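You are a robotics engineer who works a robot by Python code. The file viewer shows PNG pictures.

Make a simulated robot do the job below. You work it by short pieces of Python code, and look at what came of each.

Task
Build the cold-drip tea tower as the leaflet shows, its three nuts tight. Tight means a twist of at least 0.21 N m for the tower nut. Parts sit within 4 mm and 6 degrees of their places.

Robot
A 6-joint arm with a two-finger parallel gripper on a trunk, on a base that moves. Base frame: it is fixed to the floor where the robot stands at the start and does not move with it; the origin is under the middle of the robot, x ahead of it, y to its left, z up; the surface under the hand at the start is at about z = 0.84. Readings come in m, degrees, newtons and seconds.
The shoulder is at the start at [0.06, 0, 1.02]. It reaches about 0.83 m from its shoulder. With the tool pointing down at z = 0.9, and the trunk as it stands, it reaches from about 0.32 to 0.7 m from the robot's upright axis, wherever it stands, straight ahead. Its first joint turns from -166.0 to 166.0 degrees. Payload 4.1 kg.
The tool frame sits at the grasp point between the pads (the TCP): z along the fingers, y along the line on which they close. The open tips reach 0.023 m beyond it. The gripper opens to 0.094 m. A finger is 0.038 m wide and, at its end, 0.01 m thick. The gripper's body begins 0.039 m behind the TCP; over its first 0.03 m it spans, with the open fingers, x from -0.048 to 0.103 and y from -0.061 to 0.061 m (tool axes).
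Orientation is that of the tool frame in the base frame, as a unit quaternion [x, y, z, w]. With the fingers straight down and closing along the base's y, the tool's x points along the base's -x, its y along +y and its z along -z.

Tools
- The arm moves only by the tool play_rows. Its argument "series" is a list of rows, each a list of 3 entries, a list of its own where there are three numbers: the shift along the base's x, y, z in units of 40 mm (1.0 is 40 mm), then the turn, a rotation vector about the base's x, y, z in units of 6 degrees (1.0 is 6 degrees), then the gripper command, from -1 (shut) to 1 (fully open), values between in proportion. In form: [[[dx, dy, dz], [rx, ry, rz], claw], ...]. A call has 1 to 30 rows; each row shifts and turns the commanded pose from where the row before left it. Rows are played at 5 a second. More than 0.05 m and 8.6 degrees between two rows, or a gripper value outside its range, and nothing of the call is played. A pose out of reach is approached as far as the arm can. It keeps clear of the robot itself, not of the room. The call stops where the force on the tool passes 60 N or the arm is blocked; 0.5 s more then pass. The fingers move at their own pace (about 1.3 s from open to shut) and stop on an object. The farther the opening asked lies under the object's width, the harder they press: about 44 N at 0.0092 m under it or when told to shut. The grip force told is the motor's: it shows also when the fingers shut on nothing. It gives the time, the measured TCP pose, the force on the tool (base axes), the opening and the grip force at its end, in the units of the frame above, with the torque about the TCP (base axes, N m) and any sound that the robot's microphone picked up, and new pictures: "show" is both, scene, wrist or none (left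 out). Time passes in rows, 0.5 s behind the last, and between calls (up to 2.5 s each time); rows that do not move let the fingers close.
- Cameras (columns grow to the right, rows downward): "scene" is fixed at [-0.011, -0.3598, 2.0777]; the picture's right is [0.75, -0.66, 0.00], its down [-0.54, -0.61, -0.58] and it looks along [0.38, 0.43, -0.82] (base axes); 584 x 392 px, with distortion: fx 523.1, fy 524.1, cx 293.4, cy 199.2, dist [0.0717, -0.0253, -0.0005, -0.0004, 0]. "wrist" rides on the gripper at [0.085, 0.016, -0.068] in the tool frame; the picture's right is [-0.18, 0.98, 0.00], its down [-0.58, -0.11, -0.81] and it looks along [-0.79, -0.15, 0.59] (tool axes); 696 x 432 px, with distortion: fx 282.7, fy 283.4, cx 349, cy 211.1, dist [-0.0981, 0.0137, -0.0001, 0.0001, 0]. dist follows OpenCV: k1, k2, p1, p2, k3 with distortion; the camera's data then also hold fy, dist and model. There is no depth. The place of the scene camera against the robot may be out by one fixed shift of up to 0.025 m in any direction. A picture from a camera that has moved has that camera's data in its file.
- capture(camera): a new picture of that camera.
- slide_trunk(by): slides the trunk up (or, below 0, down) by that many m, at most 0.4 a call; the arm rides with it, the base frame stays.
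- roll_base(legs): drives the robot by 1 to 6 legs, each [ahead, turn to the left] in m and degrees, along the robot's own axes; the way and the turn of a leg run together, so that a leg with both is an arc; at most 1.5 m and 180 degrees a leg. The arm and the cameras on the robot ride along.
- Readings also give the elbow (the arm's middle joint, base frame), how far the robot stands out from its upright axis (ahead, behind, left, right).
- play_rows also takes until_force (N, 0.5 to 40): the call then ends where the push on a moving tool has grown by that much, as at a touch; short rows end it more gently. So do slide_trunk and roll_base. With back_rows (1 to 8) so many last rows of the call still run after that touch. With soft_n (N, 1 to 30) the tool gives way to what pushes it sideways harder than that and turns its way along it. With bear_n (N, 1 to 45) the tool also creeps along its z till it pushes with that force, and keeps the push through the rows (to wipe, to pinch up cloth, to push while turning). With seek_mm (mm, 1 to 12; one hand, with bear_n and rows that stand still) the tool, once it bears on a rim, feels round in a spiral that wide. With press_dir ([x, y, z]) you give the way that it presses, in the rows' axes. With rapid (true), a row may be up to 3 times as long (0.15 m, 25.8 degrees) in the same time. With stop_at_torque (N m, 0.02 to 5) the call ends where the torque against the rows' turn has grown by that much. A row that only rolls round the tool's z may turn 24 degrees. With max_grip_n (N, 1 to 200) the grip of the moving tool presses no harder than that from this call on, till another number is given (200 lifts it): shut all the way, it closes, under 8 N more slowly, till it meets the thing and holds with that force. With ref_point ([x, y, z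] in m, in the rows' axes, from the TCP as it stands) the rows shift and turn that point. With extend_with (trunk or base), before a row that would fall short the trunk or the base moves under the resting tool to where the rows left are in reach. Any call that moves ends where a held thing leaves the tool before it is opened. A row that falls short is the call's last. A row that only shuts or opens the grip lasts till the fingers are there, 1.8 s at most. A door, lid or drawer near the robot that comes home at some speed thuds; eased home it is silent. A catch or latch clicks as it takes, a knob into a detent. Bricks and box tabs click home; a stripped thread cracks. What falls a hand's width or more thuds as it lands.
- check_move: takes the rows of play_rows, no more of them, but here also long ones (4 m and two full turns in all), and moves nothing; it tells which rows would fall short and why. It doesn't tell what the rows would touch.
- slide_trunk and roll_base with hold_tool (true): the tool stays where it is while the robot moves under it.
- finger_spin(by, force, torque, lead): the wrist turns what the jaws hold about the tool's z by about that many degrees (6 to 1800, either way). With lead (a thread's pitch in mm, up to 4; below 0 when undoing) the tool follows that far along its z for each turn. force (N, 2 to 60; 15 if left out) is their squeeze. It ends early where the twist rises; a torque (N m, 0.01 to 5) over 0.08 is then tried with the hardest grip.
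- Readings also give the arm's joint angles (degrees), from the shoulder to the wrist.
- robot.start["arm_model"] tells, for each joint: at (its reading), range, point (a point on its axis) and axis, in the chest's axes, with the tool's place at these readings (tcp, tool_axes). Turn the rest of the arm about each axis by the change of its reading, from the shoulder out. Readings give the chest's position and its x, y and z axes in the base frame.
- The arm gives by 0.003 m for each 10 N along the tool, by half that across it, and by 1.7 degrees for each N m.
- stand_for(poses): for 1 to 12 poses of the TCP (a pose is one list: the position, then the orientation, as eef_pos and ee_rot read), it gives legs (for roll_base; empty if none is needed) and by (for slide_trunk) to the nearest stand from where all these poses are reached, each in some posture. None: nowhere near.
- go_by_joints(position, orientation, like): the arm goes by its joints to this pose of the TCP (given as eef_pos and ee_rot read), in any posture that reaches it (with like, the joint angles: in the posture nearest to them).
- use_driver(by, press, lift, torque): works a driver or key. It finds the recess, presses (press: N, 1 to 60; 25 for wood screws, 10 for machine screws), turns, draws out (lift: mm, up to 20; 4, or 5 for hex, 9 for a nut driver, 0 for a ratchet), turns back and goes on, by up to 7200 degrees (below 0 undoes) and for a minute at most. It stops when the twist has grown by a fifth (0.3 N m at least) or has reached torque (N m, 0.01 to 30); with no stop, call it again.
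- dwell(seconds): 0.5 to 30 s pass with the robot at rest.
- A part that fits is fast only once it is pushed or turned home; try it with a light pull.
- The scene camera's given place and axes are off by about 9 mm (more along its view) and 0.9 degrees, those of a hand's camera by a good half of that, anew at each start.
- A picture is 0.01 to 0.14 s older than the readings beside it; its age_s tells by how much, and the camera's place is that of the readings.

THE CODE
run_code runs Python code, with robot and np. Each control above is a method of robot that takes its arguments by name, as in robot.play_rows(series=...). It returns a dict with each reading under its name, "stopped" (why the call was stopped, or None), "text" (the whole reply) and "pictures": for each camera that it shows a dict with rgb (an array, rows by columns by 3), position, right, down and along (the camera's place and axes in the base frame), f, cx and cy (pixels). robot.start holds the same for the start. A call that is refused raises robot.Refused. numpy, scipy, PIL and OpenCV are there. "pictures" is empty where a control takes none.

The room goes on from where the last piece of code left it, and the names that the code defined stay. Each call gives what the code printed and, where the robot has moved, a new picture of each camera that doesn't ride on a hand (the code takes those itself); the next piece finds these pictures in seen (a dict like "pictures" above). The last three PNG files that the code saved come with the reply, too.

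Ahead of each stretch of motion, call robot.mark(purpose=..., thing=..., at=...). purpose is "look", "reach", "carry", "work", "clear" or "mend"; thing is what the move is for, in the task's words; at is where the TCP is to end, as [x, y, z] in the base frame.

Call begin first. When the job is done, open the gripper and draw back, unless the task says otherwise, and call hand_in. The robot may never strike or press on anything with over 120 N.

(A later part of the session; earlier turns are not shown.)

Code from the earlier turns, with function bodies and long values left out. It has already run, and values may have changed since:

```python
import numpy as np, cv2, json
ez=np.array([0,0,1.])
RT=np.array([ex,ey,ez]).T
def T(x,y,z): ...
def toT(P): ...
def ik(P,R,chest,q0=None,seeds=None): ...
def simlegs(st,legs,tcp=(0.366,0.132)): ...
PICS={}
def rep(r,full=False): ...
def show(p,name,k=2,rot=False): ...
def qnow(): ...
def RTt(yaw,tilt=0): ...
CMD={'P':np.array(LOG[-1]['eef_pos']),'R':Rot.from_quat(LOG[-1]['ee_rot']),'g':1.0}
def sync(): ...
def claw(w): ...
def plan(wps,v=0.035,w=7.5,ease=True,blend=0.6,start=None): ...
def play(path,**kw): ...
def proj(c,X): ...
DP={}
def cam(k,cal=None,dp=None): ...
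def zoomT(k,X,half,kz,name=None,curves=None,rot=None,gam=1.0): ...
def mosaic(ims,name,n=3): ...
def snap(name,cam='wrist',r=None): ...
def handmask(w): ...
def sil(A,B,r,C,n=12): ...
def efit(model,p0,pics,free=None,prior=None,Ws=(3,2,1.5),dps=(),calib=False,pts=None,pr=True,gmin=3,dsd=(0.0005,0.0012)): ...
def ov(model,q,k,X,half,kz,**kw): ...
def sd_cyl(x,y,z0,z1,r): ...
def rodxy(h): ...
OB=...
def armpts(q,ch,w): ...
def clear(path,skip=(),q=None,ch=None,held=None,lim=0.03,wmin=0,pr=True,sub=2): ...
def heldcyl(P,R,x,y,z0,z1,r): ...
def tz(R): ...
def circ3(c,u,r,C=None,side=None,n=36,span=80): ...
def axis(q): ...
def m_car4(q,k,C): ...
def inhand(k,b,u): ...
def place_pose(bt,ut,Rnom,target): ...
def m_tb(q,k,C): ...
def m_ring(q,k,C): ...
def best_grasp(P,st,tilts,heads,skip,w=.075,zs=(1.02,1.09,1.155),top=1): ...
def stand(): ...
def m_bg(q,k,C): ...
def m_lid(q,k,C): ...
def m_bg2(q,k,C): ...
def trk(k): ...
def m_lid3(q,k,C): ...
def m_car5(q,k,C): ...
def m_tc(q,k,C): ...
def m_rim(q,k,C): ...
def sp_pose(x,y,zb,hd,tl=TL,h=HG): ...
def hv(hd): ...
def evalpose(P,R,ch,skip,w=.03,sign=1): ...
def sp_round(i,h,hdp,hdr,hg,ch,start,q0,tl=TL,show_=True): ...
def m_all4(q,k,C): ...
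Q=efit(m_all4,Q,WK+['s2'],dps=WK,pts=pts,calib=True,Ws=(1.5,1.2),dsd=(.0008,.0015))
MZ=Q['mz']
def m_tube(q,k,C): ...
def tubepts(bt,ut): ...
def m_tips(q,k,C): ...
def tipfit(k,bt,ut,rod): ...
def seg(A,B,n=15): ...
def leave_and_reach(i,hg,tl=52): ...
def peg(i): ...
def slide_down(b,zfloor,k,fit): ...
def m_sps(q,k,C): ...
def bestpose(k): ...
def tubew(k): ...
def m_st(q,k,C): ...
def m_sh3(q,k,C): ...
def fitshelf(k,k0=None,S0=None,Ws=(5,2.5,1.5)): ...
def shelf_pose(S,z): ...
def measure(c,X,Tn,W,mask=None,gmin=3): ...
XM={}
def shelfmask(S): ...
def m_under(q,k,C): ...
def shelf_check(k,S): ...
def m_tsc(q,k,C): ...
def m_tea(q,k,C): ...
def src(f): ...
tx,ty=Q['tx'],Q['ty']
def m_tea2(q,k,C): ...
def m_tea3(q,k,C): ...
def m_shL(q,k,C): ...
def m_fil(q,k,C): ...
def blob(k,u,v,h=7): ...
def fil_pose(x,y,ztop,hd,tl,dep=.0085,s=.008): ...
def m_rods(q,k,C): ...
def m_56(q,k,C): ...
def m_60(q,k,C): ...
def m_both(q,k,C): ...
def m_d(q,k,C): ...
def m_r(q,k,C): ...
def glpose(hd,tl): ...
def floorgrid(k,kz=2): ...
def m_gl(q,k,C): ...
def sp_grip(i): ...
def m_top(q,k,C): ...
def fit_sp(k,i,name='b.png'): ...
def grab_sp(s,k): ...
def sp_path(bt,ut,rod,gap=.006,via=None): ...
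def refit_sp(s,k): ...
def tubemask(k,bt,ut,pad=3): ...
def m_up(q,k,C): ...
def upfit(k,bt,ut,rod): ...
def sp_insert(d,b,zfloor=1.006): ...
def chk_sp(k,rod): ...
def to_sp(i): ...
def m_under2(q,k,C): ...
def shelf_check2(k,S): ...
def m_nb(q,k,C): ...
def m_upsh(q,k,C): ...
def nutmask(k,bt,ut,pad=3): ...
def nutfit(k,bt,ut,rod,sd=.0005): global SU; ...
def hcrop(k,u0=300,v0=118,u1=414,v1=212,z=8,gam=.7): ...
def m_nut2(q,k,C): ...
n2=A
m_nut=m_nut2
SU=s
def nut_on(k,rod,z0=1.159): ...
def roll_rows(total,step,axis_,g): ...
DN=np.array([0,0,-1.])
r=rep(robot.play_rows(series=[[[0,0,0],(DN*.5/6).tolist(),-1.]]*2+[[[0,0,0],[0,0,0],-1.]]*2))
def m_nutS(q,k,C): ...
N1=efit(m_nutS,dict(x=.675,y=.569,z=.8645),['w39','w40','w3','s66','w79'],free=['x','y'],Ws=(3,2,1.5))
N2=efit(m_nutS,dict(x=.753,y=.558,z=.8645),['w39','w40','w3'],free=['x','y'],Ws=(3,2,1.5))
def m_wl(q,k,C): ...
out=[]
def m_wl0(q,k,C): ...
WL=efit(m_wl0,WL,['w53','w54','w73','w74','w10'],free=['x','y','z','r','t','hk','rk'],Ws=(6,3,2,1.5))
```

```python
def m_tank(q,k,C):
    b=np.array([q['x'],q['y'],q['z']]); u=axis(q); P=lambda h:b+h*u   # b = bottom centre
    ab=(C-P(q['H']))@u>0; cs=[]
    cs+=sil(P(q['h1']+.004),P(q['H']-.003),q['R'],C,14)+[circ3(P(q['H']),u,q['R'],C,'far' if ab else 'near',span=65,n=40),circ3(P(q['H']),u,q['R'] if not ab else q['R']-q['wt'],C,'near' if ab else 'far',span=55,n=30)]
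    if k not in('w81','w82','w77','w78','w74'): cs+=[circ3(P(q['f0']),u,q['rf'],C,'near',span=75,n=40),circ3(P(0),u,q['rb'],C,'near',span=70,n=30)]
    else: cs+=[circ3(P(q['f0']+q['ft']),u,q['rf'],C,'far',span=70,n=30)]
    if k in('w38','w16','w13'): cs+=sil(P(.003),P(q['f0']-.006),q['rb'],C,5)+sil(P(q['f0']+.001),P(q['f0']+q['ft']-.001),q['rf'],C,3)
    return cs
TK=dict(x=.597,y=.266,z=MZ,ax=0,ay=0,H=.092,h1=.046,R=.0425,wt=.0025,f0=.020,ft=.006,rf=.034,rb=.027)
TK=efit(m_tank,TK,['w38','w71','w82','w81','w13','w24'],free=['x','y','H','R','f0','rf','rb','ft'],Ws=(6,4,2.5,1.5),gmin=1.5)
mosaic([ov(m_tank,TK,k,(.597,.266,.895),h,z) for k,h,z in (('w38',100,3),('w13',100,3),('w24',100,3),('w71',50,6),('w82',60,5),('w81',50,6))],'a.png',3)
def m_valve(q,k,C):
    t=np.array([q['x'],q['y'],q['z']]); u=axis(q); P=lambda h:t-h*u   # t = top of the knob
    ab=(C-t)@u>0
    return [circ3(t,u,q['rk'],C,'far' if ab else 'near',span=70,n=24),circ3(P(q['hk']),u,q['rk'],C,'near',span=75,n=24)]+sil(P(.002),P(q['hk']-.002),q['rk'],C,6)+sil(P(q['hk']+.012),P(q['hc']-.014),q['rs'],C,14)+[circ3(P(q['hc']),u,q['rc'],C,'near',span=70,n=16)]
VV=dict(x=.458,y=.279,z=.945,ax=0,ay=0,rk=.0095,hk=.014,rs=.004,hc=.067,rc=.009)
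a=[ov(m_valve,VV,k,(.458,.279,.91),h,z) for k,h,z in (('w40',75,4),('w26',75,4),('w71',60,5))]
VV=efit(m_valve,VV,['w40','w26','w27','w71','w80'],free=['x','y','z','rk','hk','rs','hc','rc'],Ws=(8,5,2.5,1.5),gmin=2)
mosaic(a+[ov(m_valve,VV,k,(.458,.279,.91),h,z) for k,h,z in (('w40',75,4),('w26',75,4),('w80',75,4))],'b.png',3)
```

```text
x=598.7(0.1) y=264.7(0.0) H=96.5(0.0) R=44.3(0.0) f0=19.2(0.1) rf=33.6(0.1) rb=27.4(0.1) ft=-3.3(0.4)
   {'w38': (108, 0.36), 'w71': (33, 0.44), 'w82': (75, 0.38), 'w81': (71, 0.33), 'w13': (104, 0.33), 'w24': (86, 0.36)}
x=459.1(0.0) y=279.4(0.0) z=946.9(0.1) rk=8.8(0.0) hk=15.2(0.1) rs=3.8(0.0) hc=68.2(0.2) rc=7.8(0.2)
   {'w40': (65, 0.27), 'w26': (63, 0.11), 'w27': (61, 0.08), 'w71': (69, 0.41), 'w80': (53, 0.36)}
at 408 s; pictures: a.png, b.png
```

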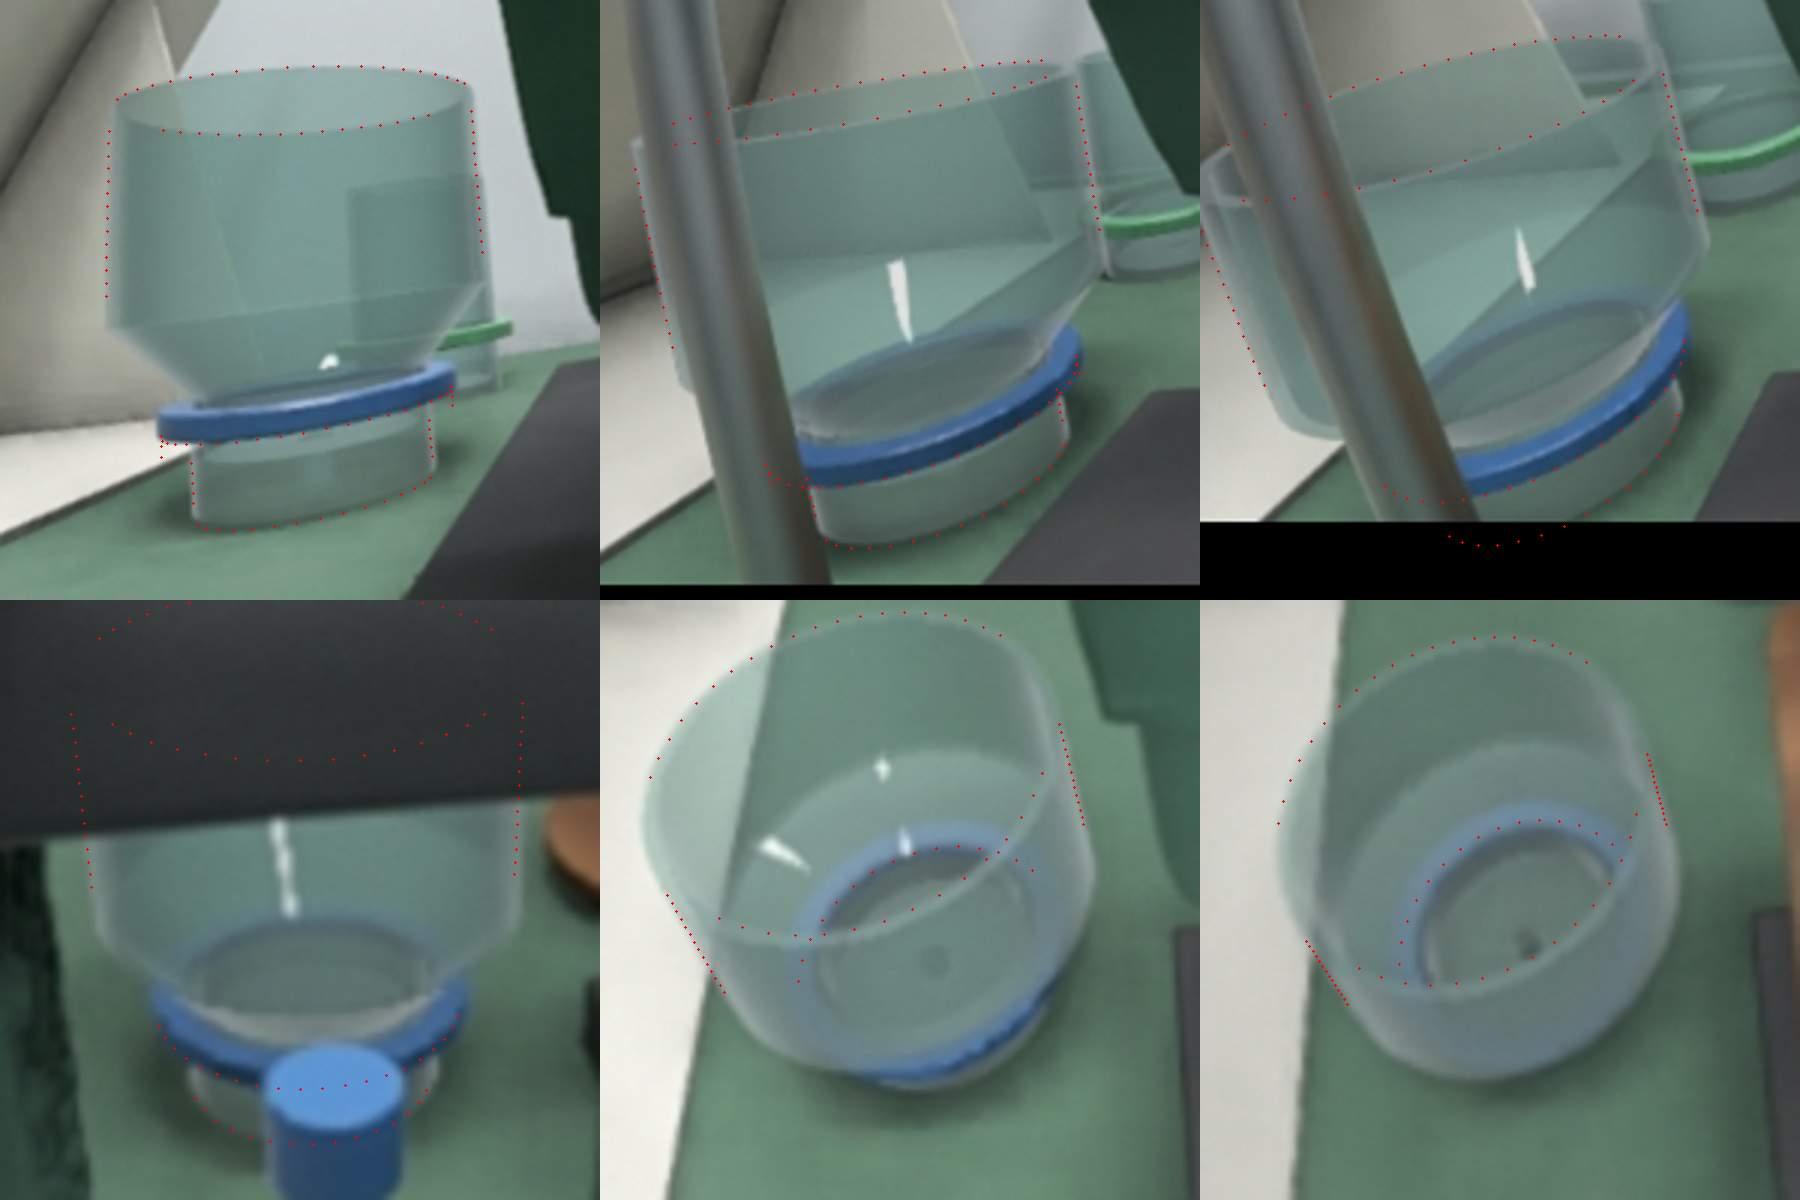

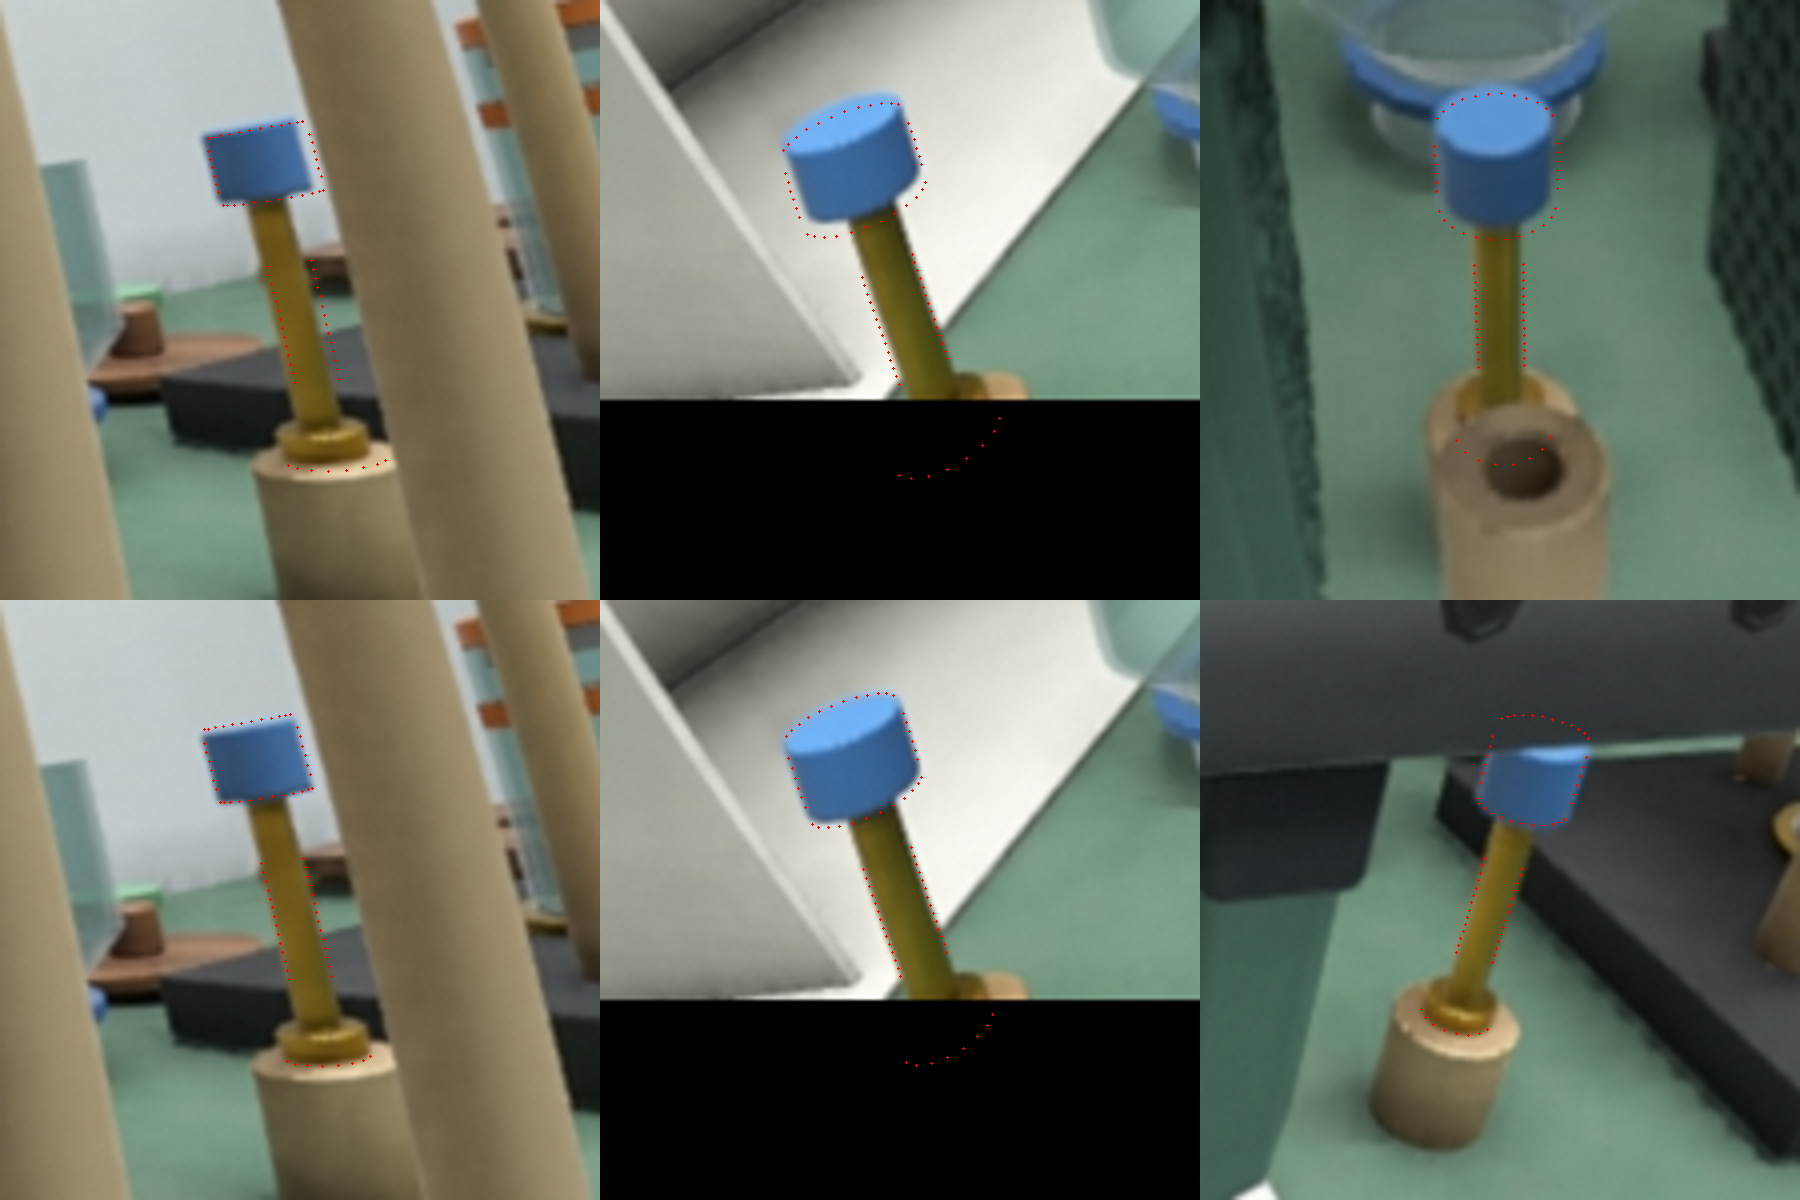

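```python
TK.update(ft=.006)
OB['tank']=sd_cyl(TK['x'],TK['y'],.84,.9445,.0445); OB['valve']=sd_cyl(VV['x'],VV['y'],.84,.947,.014)
OB['lid']=sd_cyl(WL['x'],WL['y'],.84,.863,.0455); OB['knob']=sd_cyl(WL['x'],WL['y'],.84,.881,.011); OB['nutA']=sd_cyl(*rodxy('A'),1.14,1.158,.0137)
OB['n1']=sd_cyl(N1['x'],N1['y'],.84,.865,.0137); OB['n2']=sd_cyl(N2['x'],N2['y'],.84,.865,.0137)
def ev(P,R,ch,skip,w):
    sh=toT(ch[0])+[.06,0,0]; t=toT(P-.177*tz(R)); bear=np.degrees(np.arctan2(t[1]-sh[1],t[0]-sh[0])); x=toT(R.as_matrix()[:,0]); hd=np.degrees(np.arctan2(-x[1],-x[0]))
    q,e=ik(P,R,ch,[-bear,50,80,0,45,bear-hd]); X,rad,na=armpts(q,ch,w); d={n:(f(X)-rad) for n,f in OB.items() if n not in skip and n!='mat'}; o=sorted(d,key=lambda n:d[n].min())[:2]
    return '%s e%.0f '%(q.round(0).astype(int).tolist(),e*1000)+' '.join('%s %.0f(%s)'%(n,d[n].min()*1000,'arm' if d[n].argmin()<na else 'hand') for n in o)
for st in [(.066,.365,0),(.066,.41,0)]:
    ch=(T(st[0],st[1],1.149),13.3+st[2]); print(st)
    for hd in (0,20,90): print('  n1',hd,ev(T(N1['x'],N1['y'],.876),RTt(hd,0),ch,['n1'],.042))
    for hd,tl in ((15,8),(15,12),(15,16),(15,20),(0,16)): print('  n2',hd,tl,ev(T(N2['x'],N2['y'],.88)-hv(hd)*.003,RTt(hd,tl),ch,['n1','n2'],.042))
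    for hd in (0,-30,30,90,-90): print('  tank',hd,ev(T(TK['x'],TK['y'],.938),RTt(hd,0),ch,['tank'],.094))
    for hd in (0,-30,30): print('  valve',hd,ev(T(VV['x'],VV['y'],.955),RTt(hd,0),ch,['tank','valve'],.04))
    for hd,tl in ((-20,0),(-90,0),(-70,15),(-70,25),(-60,30),(-80,30)): print('  lid',hd,tl,ev(T(WL['x'],WL['y'],.895),RTt(hd,tl),ch,['tank','valve','lid','knob'],.045))
```

```text
(0.066, 0.365, 0)
  n1 0 [-20, 67, 63, 0, 51, 20] e0 leaf 17(hand) n2 49(hand)
  n1 20 [-20, 67, 63, 0, 51, 0] e0 leaf 12(hand) n2 40(hand)
  n1 90 [-20, 67, 63, 0, 51, -70] e0 leaf -3(hand) n2 32(hand)
  n2 15 8 [-17, 79, 38, 0, 55, 2] e0 leaf 5(hand) gus2 67(arm)
  n2 15 12 [-17, 75, 46, -1, 47, 3] e0 leaf 5(hand) gus2 64(arm)
  n2 15 16 [-17, 72, 53, -1, 39, 3] e0 leaf 5(hand) gus2 61(arm)
  n2 15 20 [-17, 70, 58, -2, 32, 4] e0 leaf 5(hand) gus2 57(arm)
  n2 0 16 [-19, 73, 51, -8, 41, 24] e0 leaf 7(hand) gus2 75(arm)
  tank 0 [12, 43, 97, 0, 40, -12] e0 gus 4(hand) shU 11(arm)
  tank -30 [12, 43, 97, 0, 40, 18] e0 gus 3(hand) shU 11(arm)
  tank 30 [12, 43, 97, 0, 40, -42] e0 gus 3(hand) shU 11(arm)
  tank 90 [12, 43, 97, 0, 40, -102] e0 shL -6(hand) shU 11(arm)
  tank -90 [12, 43, 97, 0, 40, 78] e0 gus2 -5(hand) shU 11(arm)
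  valve 0 [14, 24, 129, 0, 26, -14] e0 gus 20(hand) leaf 23(arm)
  valve -30 [14, 24, 129, 0, 26, 16] e0 leaf 23(arm) shU 24(arm)
  valve 30 [14, 24, 129, 0, 26, -44] e0 leaf 24(arm) shU 24(arm)
  lid -20 0 [22, 65, 62, 0, 53, -2] e0 shU -44(arm) shL 5(hand)
  lid -90 0 [22, 65, 62, 0, 53, 68] e0 shU -44(arm) rodC 17(arm)
  lid -70 15 [18, 60, 73, -19, 39, 66] e0 shU -26(arm) shL 31(hand)
  lid -70 25 [16, 59, 78, -38, 33, 85] e0 shU -3(arm) shL 28(hand)
  lid -60 30 [16, 57, 84, -53, 26, 90] e0 shU 3(arm) shL 15(hand)
  lid -80 30 [14, 61, 76, -46, 39, 101] e0 shU 14(arm) shL 34(hand)
(0.066, 0.41, 0)
  n1 0 [-16, 64, 68, 0, 48, 16] e0 leaf 17(hand) n2 49(hand)
  n1 20 [-16, 64, 68, 0, 48, -4] e0 leaf 12(hand) n2 40(hand)
  n1 90 [-16, 64, 68, 0, 48, -74] e0 leaf -3(hand) n2 32(hand)
  n2 15 8 [-13, 75, 46, 0, 51, -2] e0 leaf 5(hand) gus2 67(arm)
  n2 15 12 [-13, 72, 53, 1, 44, -2] e0 leaf 5(hand) gus2 63(arm)
  n2 15 16 [-13, 69, 58, 1, 37, -2] e0 leaf 5(hand) gus2 60(arm)
  n2 15 20 [-13, 67, 63, 1, 30, -3] e0 leaf 5(hand) gus2 56(arm)
  n2 0 16 [-15, 69, 58, -7, 38, 19] e0 leaf 7(hand) gus2 74(arm)
  tank 0 [17, 45, 94, 0, 41, -17] e0 gus 4(hand) shU 12(arm)
  tank -30 [17, 45, 94, 0, 41, 13] e0 gus 3(hand) shU 12(arm)
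  tank 30 [17, 45, 94, 0, 41, -47] e0 gus 3(hand) shU 12(arm)
  tank 90 [17, 45, 94, 0, 41, -107] e0 shL -6(hand) shU 11(arm)
  tank -90 [17, 45, 94, 0, 41, 73] e0 gus2 -5(hand) shU 12(arm)
  valve 0 [21, 26, 126, 0, 28, -21] e0 gus 20(hand) leaf 24(arm)
  valve -30 [21, 26, 126, 0, 28, 9] e0 leaf 24(arm) gus 25(hand)
  valve 30 [21, 26, 126, 0, 28, -51] e0 leaf 24(arm) shU 25(arm)
  lid -20 0 [26, 69, 54, 0, 57, -6] e0 shU -47(arm) shL 5(hand)
  lid -90 0 [26, 69, 54, 0, 57, 64] e0 shU -47(arm) rodC 18(arm)
  lid -70 15 [23, 63, 67, -17, 40, 59] e0 shU -20(arm) shL 31(hand)
  lid -70 25 [21, 61, 74, -36, 33, 78] e0 shU 3(arm) shL 28(hand)
  lid -60 30 [21, 59, 80, -49, 25, 81] e0 shU 9(arm) shL 15(hand)
  lid -80 30 [19, 63, 72, -44, 39, 95] e0 shU 20(arm) shL 34(hand)
at 408 s; pictures: none, as the robot has not moved
```

```python
sync(); g=claw(.04); P0=CMD['P'].copy()
robot.mark(purpose='clear',thing='nut',at=T(.47,-.11,1.235).tolist())
r=play([(P0,CMD['R'],g)])
p=plan([(P0+[0,0,.05],None,None),(T(.47,-.11,1.235),RTt(15,0),None)],v=.03); clear(p,skip=['nutA','rodA','shU','uA'])
r=play(p)
snap('s96','scene'); zoomT('s96',(tx,ty,1.10),50,9,name='a.png')
st=stand(); legs=[[-.30,0],[0,90-st[2]],[.075-st[1],0],[.471*.75,-90*.75]]; print(simlegs(st,legs+[[.471*.25,-22.5]],(.406,.05)))
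robot.mark(purpose='reach',thing='nut',at=T(N1['x'],N1['y'],.876).tolist())
r=rep(robot.roll_base(legs=legs[:3])); sync(); print(stand())
```

```text
t 409.0 stop: None | P [0.472  0.0201 1.1682] z [ 0.0019 -0.0035 -1.    ] x [-0.3438 -0.939   0.0027] | F [ 0.2  0.1 -0.3] M [-0.02  0.    0.  ] | w 0.0402 g 0.1 | q [-27.2, 6.4, 0.0, 108.7, -0.2, 64.9, -42.6]
    {'mean force': [0.0, 0.0, -0.09], "joints allow a turn about the tool's z of": [210.0, -130.0]}
    err mm [ 0.   0.2 -0.1] deg [-0.05 -0.16 -0.49]
n 11 maxerr 0.0 qmin [-27.  -4. 103.  -0.  67. -43.] qmax [ -8.   6. 108.  -0.  75.  -7.] maxstep [3. 1. 3. 0. 4. 5.] end [ -8.  -4. 108.  -0.  75.  -7.]
   clear: 
t 411.6 stop: None | P [ 0.4709 -0.1107  1.2332] z [ 0.004  0.    -1.   ] x [-0.9697 -0.2442 -0.0039] | F [-0.8 -0.4  0. ] M [-0.   -0.01  0.  ] | w 0.0402 g 0.1 | q [-8.0, -4.0, 0.0, 109.0, 0.1, 74.9, -6.2]
    {"joints allow a turn about the tool's z of": [170.0, -160.0]}
    err mm [ 0.9 -0.7 -1.8] deg [ 0.   -0.23 -0.87]
([(np.float64(-0.237), np.float64(-0.16), np.float64(0.1), np.float64(0.169), np.float64(-0.109)), (np.float64(-0.237), np.float64(-0.16), np.float64(90.0), np.float64(-0.287), np.float64(0.246)), (np.float64(-0.237), np.float64(0.075), np.float64(90.0), np.float64(-0.287), np.float64(0.481)), (np.float64(-0.052), np.float64(0.352), np.float64(22.5), np.float64(0.304), np.float64(0.553)), (np.float64(0.063), np.float64(0.374), np.float64(-0.0), np.float64(0.469), np.float64(0.424))], np.float64(0.31753614641280303), np.float64(0.696992969481073))
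t 419.0 stop: None | P [-0.2724  0.4794  1.2329] z [ 0.0014  0.0014 -1.    ] x [ 0.2294 -0.9733 -0.0011] | F [ 1.2 -0.2  0.1] M [0.02 0.01 0.02] | w 0.0402 g 0.0 | q [-8.0, -4.0, 0.0, 108.9, -0.1, 75.0, -6.2]
(np.float64(-0.23155061872831104), np.float64(0.07415713698988348), np.float64(88.98643859231456))
at 419 s; pictures: scene, a.png
```

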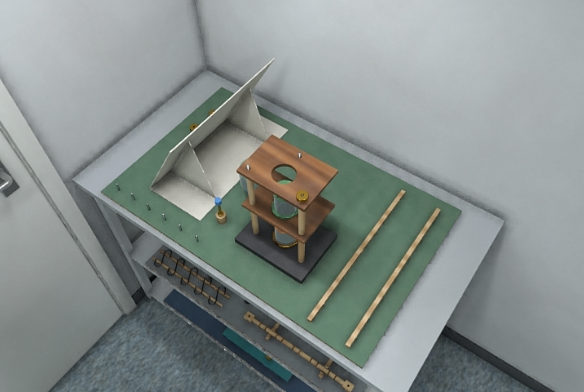

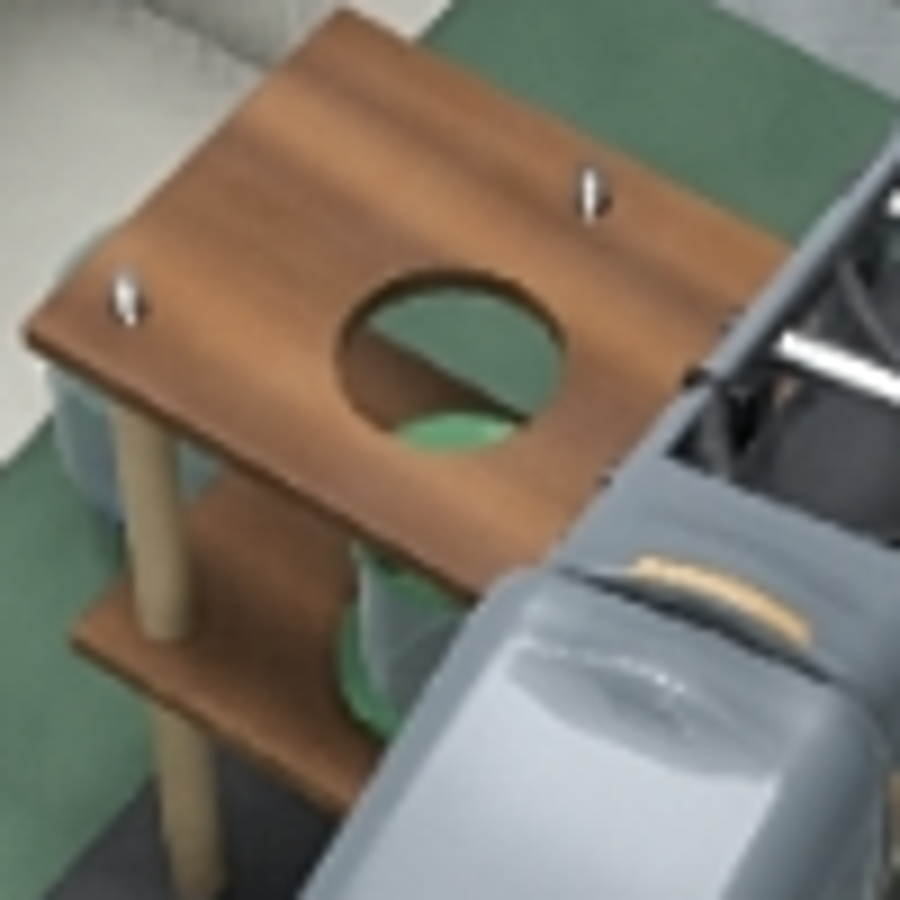

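```python
st=stand(); legs=[[.008,0],[.2957*np.radians(st[2]),-st[2]]]; legs=[[float(a),float(b)] for a,b in legs]; print(simlegs(st,legs,(.406,.05)))
r=rep(robot.roll_base(legs=legs)); sync(); print(stand())
Rn=RTt(0,0); Pn=T(N1['x'],N1['y'],.8755)
p1=plan([(T(.58,.53,1.19),RTt(5,0),claw(.038)),(T(.66,.575,1.05),Rn,None),(Pn+[0,0,.07],Rn,None),(Pn+[0,0,.035],Rn,None)],v=.034)
qs,bb_=clear(p1+plan([(Pn,None,None)],start=p1[-1]),lim=.05)
```

```text
([(np.float64(-0.231), np.float64(0.082), np.float64(89.0), np.float64(-0.274), np.float64(0.489)), (np.float64(0.064), np.float64(0.373), np.float64(-0.0), np.float64(0.47), np.float64(0.423))], np.float64(0.3192565137508981), np.float64(0.6955989112794398))
t 423.8 stop: None | P [0.4701 0.4263 1.2338] z [ 0.  0. -1.] x [-0.9667 -0.2559  0.    ] | F [0.2 0.5 0.7] M [-0.04 -0.    0.01] | w 0.0402 g 0.0 | q [-8.0, -3.9, 0.0, 108.8, -0.1, 75.0, -6.2]
    {'cut short': 'leg 2'}
(np.float64(0.0637688405188875), np.float64(0.37365175629036823), np.float64(0.5444847297604394))
n 18 maxerr 0.0 qmin [-20.  -1.  63.  -0.  50.  -4.] qmax [ -9.  66. 107.  -0.  75.  20.] maxstep [3. 6. 6. 0. 3. 5.] end [-19.  66.  63.  -0.  50.  20.]
   clear: mat 4@17 finger, n1 5@17 finger, leaf 18@17 finger, n2 49@17 finger
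at 424 s; pictures: scene
```

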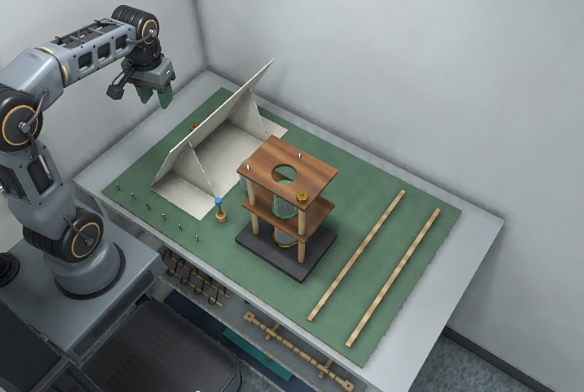

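```python
robot.mark(purpose='reach',thing='nut',at=Pn.tolist())
r=play(p1)
snap('w97'); snap('s97','scene'); trk('w97'); show(PICS['w97'],'a.png',2,True)
def nut_ground(k,N):
    n=efit(m_nut,dict(n2,x=N['x'],y=N['y'],z=.8648,ax=0,ay=0),[k],free=['x','y','z'],prior=dict(z=(.8648,.001)),Ws=(7,4,2,1.5),gmin=2)
    ov(m_nut,n,k,(n['x'],n['y'],.86),60,8,name='b.png'); print('nut minus tcp',(np.array([n['x'],n['y'],n['z']])-toT(cam(k)['tool'][0]))*1000); return n
n1=nut_ground('w97',N1)
```

```text
t 427.2 stop: None | P [0.6734 0.5691 0.9125] z [-0.0002 -0.002  -1.    ] x [-1.     -0.0005  0.0002] | F [-0.2  0.8  0.2] M [-0.03 -0.    0.  ] | w 0.038 g 0.0 | q [-19.0, 62.1, 0.0, 64.8, -0.1, 53.1, 19.6]
    {"joints allow a turn about the tool's z of": [150.0, -190.0]}
    err mm [-0.4  0.1  2. ] deg [-0.11  0.01  0.03]
true-cmd mm [-0.4  0.5  1.7] deg [-0.1   0.04  0.02] true [0.6734 0.5694 0.9122]
x=673.7(0.2) y=569.6(0.1) z=865.4(0.3)
   {'w97': (67, 0.24)}
nut minus tcp [  0.2943   0.1931 -46.7935]
at 427 s; pictures: scene, a.png, b.png
```

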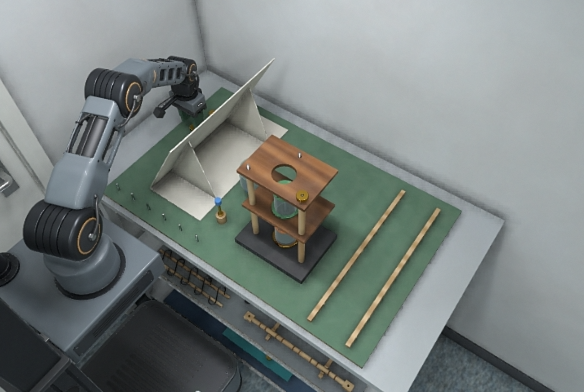

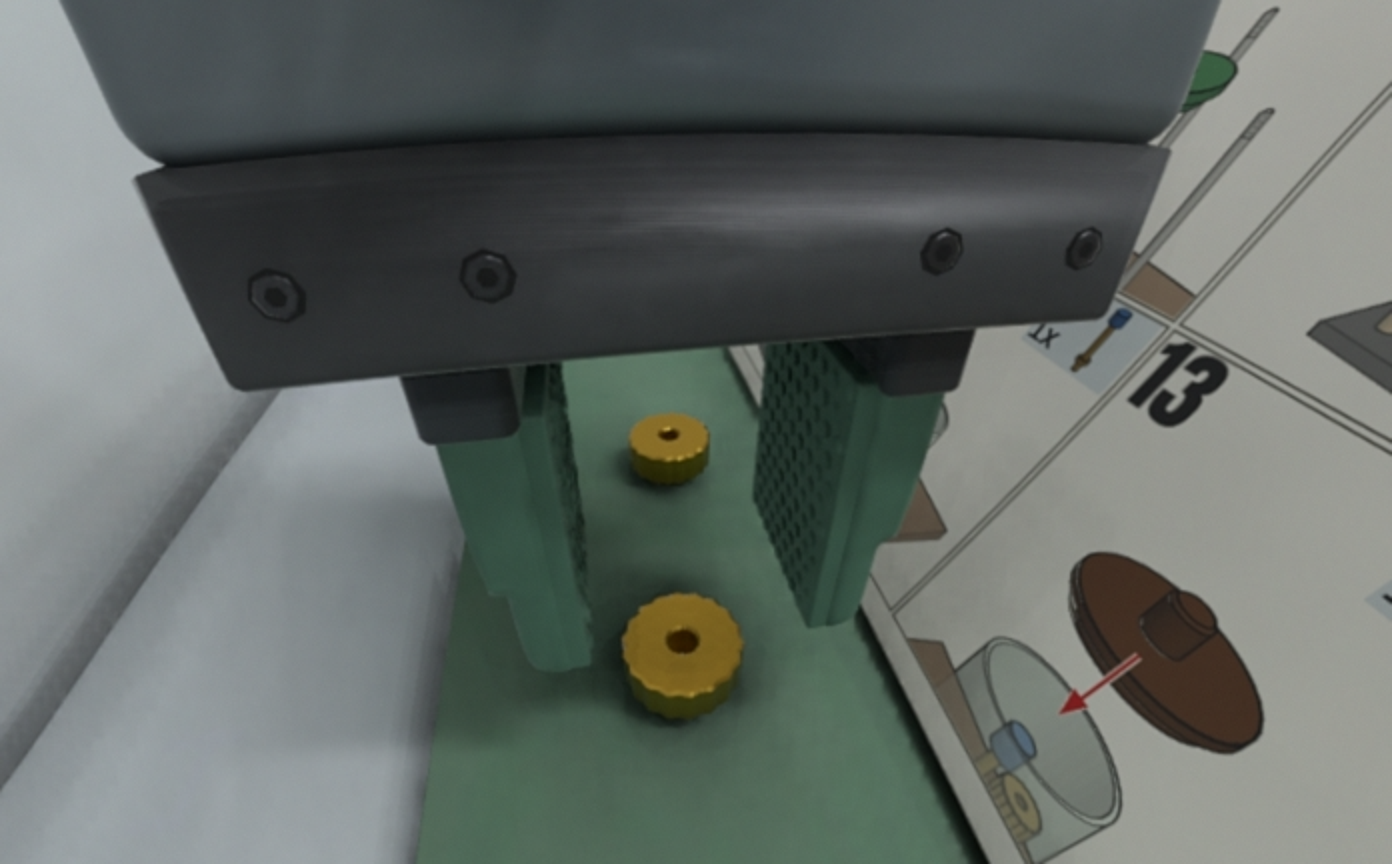

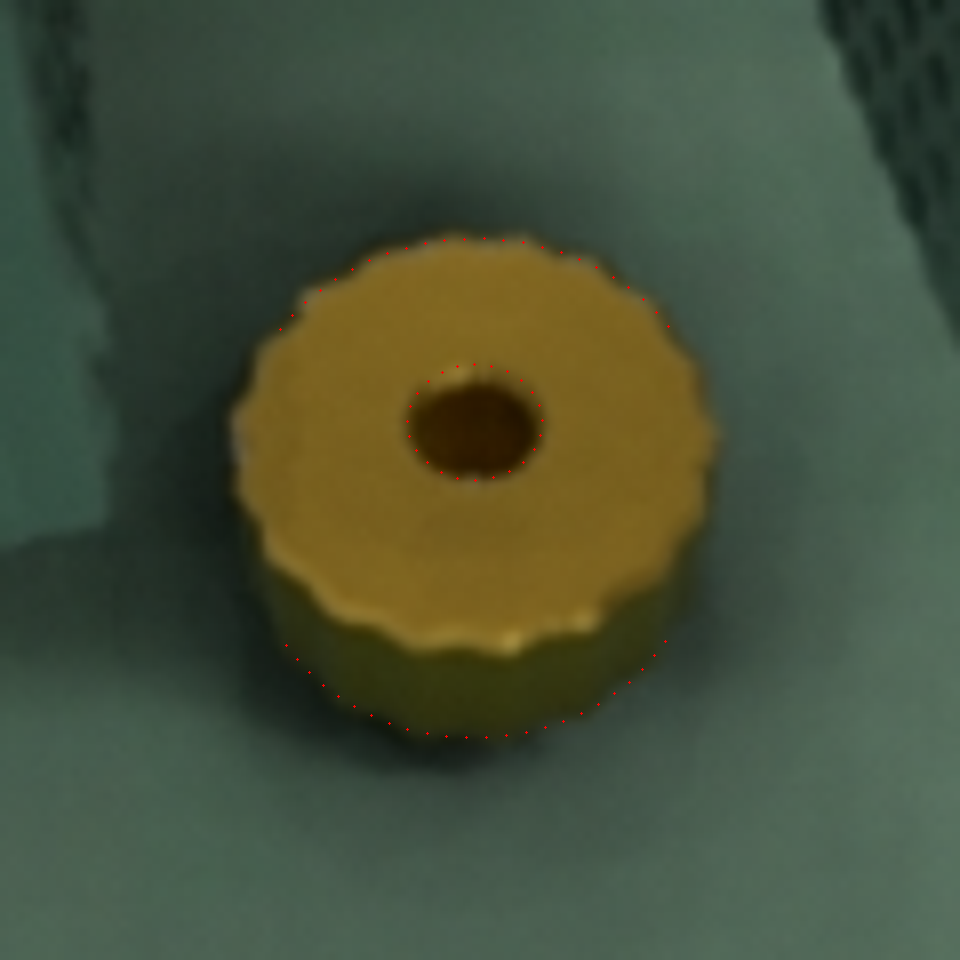

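```python
r=play(plan([(CMD['P']+T(.0003,.0002,-.0362),None,claw(.036))],v=.015))
r=play([(CMD['P'],CMD['R'],-1.0)]*4,max_grip_n=30)
snap('w98'); trk('w98')
def nut_hand(k,n):
    m=efit(m_nut,n,[k],free=['x','y','z','ax','ay'],prior=dict(ax=(0,.001),ay=(0,.001)),Ws=(5,3,1.5),gmin=1.5)
    ov(m_nut,m,k,(m['x'],m['y'],m['z']-.004),60,8,name='b.png'); bt,ut=inhand(k,np.array([m['x'],m['y'],m['z']]),ez); print(bt*1000,ut); return bt,ut
bt,ut=nut_hand('w98',n1); OB.pop('n1')
NH=.0162
Pp,Rp=place_pose(bt,ut,RTt(118,0),(*rodxy('B'),Q['tz']+.006+NH)); P0=CMD['P'].copy()
hd=heldcyl(CMD['P'],CMD['R'],n1['x'],n1['y'],.848,.865,.0135)
pc=plan([(P0+T(0,.002,.05),None,None),(T(.655,.535,1.10),RTt(10,0),None),(T(.62,.42,1.21),RTt(45,0),None),(T(.58,.16,1.22),RTt(108,0),None),(Pp+[0,0,.022],Rp,None),(Pp,Rp,None)],v=.033)
qs,bb_=clear(pc,held=hd,lim=.05)
```

```text
t 428.6 stop: None | P [0.6733 0.5679 0.8733] z [-0.0005 -0.004  -1.    ] x [-1.     -0.0005  0.0005] | F [ 0.4 -0.3  0.3] M [-0.03 -0.    0.  ] | w 0.0369 g 0.1 | q [-18.9, 66.8, 0.0, 62.8, -0.2, 50.6, 19.5]
    {"joints allow a turn about the tool's z of": [150.0, -190.0]}
    err mm [-0.8 -1.2 -1. ] deg [-0.23  0.03  0.03]
t 430.0 stop: None | P [0.6735 0.5681 0.8734] z [-0.0005 -0.004  -1.    ] x [-1.     -0.0005  0.0005] | F [ 0.3 -0.5 -0.3] M [-0.03  0.02 -0.04] | w 0.0269 g 26.1 | q [-18.9, 66.9, 0.0, 62.7, -0.2, 50.6, 19.6]
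    {'mean force': [0.17, 0.09, 0.21], "joints allow a turn about the tool's z of": [150.0, -190.0]}
    err mm [-0.6 -1.1 -0.9] deg [-0.23  0.03  0.03]
true-cmd mm [-0.3 -1.3 -0.2] deg [-0.27  0.08  0.04] true [0.6738 0.5678 0.8741]
x=673.8(0.2) y=567.8(0.0) z=865.3(0.2) ax=0.5(0.5) ay=0.1(0.6)
   {'w98': (65, 0.21)}
[-0.0329  0.0408  8.808 ] [ 0.0015 -0.0047 -1.    ]
n 25 maxerr 0.0 qmin [ -19.   21.   64.   -0.   52. -150.] qmax [33. 65. 81.  0. 81. 20.] maxstep [ 4.  4.  2.  0.  3. 11.] end [  33.   30.   72.    0.   78. -150.]
   clear: rodB 8@24 finger, mat 16@0 held, shU 20@24 held, uB 30@24 held, leaf 38@0 held, n2 48@0 finger
at 430 s; pictures: scene, b.png
```

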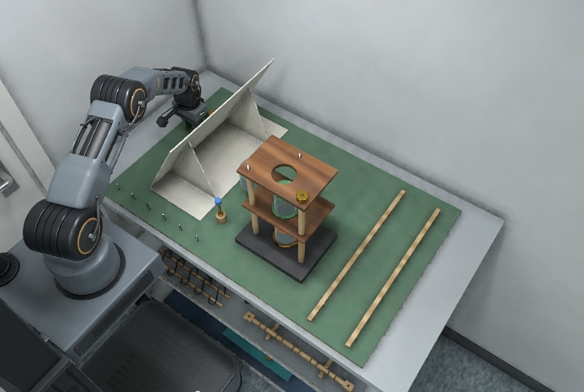

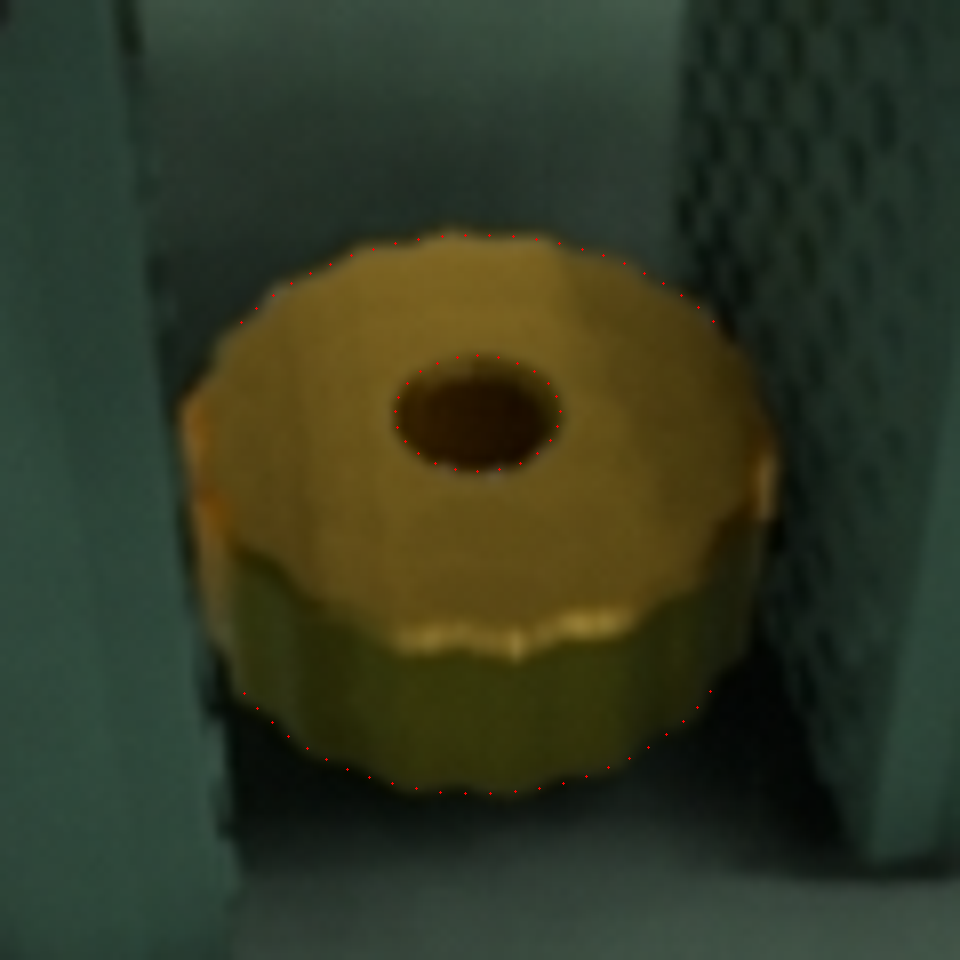

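```python
Pp=Pp+[0,0,.002]
pc=plan([(P0+T(0,.002,.05),None,None),(T(.655,.535,1.10),RTt(10,0),None),(T(.62,.42,1.21),RTt(45,0),None),(T(.58,.16,1.22),RTt(108,0),None),(Pp+[0,0,.022],Rp,None),(Pp,Rp,None)],v=.033)
robot.mark(purpose='carry',thing='nut',at=(Pp-[0,0,.02]).tolist())
r=play(pc)
snap('w99'); snap('s99','scene'); NUTS='A'
def nutfit(k,bt,ut,rod,sd=.0003):
    DP.pop(k,None); XM['on']=nutmask(k,bt,ut,6)
    s=efit(m_upsh,SU,[k],dps=[k],prior=dict(sx=(SU['sx'],sd),sy=(SU['sy'],sd),sa=(SU['sa'],sd)),Ws=(6,3,1.5),dsd=(.0015,.002)); XM['on']=None; trk(k)
    Pt,Rt=cam(k)['tool']; u=toT(Rt@ut); best=None
    for dz in (0,.0023):
        b=toT(Pt+Rt@bt)-[0,0,dz]
        n=efit(m_nut,dict(n2,x=b[0],y=b[1],z=b[2],ax=u[0]/10,ay=u[1]/10),[k],free=['x','y','z','ax','ay'],prior=dict(ax=(u[0]/10,.002),ay=(u[1]/10,.002)),Ws=(3,2,1.5,1.5),gmin=1.5,pr=False)
        c=cam(k); cs=m_nut(n,k,toT(c['position'])); X=np.vstack([a for a,_ in cs]); m,nn,w=measure(c,X,np.vstack([t for _,t in cs]),1.5,None,1.5); sc=((np.abs(((proj(c,X@RT.T)-m)*nn).sum(1))<.5)&(w>0)).sum()
        if best is None or sc>best[0]: best=(sc,n)
    n=best[1]; b2=np.array([n['x'],n['y'],n['z']]); print('score',best[0],'in hand now',inhand(k,b2,axis(n))[0]*1000,inhand(k,b2,axis(n))[1]); bot=b2-u*NH
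    d=rodxy(rod)-bot[:2]; print('nut bottom',bot,'axis',u,'need mm',d*1000,'gap',(bot[2]-Q['tz'])*1000)
    C=toT(cam(k)['position']); cu=[a for a,_ in m_upsh(s,k,C)+m_nut(n,k,C)]
    zoomT(k,(*rodxy(rod),Q['tz']+.005),70,7,name='a.png',curves=cu); a=zoomT(k,(*rodxy(rod),Q['tz']+.005),360,2,curves=cu); mosaic([a[300:1000]],'b.png',1)
    return d,bot,s,inhand(k,b2,u)[0]
d,bot,s,bt=nutfit('w99',bt,ut,'B')
```

```text
t 435.5 stop: None | P [0.5694 0.0915 1.1885] z [ 0.0076 -0.0033 -1.    ] x [ 0.4699 -0.8827  0.0065] | F [0.3 0.7 0.5] M [0.   0.01 0.01] | w 0.0269 g 25.8 | q [32.9, 30.3, 0.0, 71.8, 0.1, 77.6, -150.3]
    {"joints allow a turn about the tool's z of": [320.0, -20.0]}
    err mm [-0.3 -2.3 -0.5] deg [-0.24 -0.16  0.03]
sx=507.4(0.3) sy=94.1(0.3) sa=-1.3(0.2)
   {'w99': (75, 0.15)}
   dp w99 [-1.29  0.68  0.05] [-0.01  0.07 -0.05]
true-cmd mm [-1.7 -1.2 -1.2] deg [-0.25 -0.08 -0.08] true [0.568  0.0926 1.1878]
score 62 in hand now [-0.8956 -0.1883  9.6876] [-0.0005 -0.003  -1.    ]
nut bottom [0.5678 0.0933 1.1619] axis [-0.0014  0.0043  1.    ] need mm [1.8613 0.4595] gap 5.908708277621466
at 435 s; pictures: scene, a.png, b.png
```

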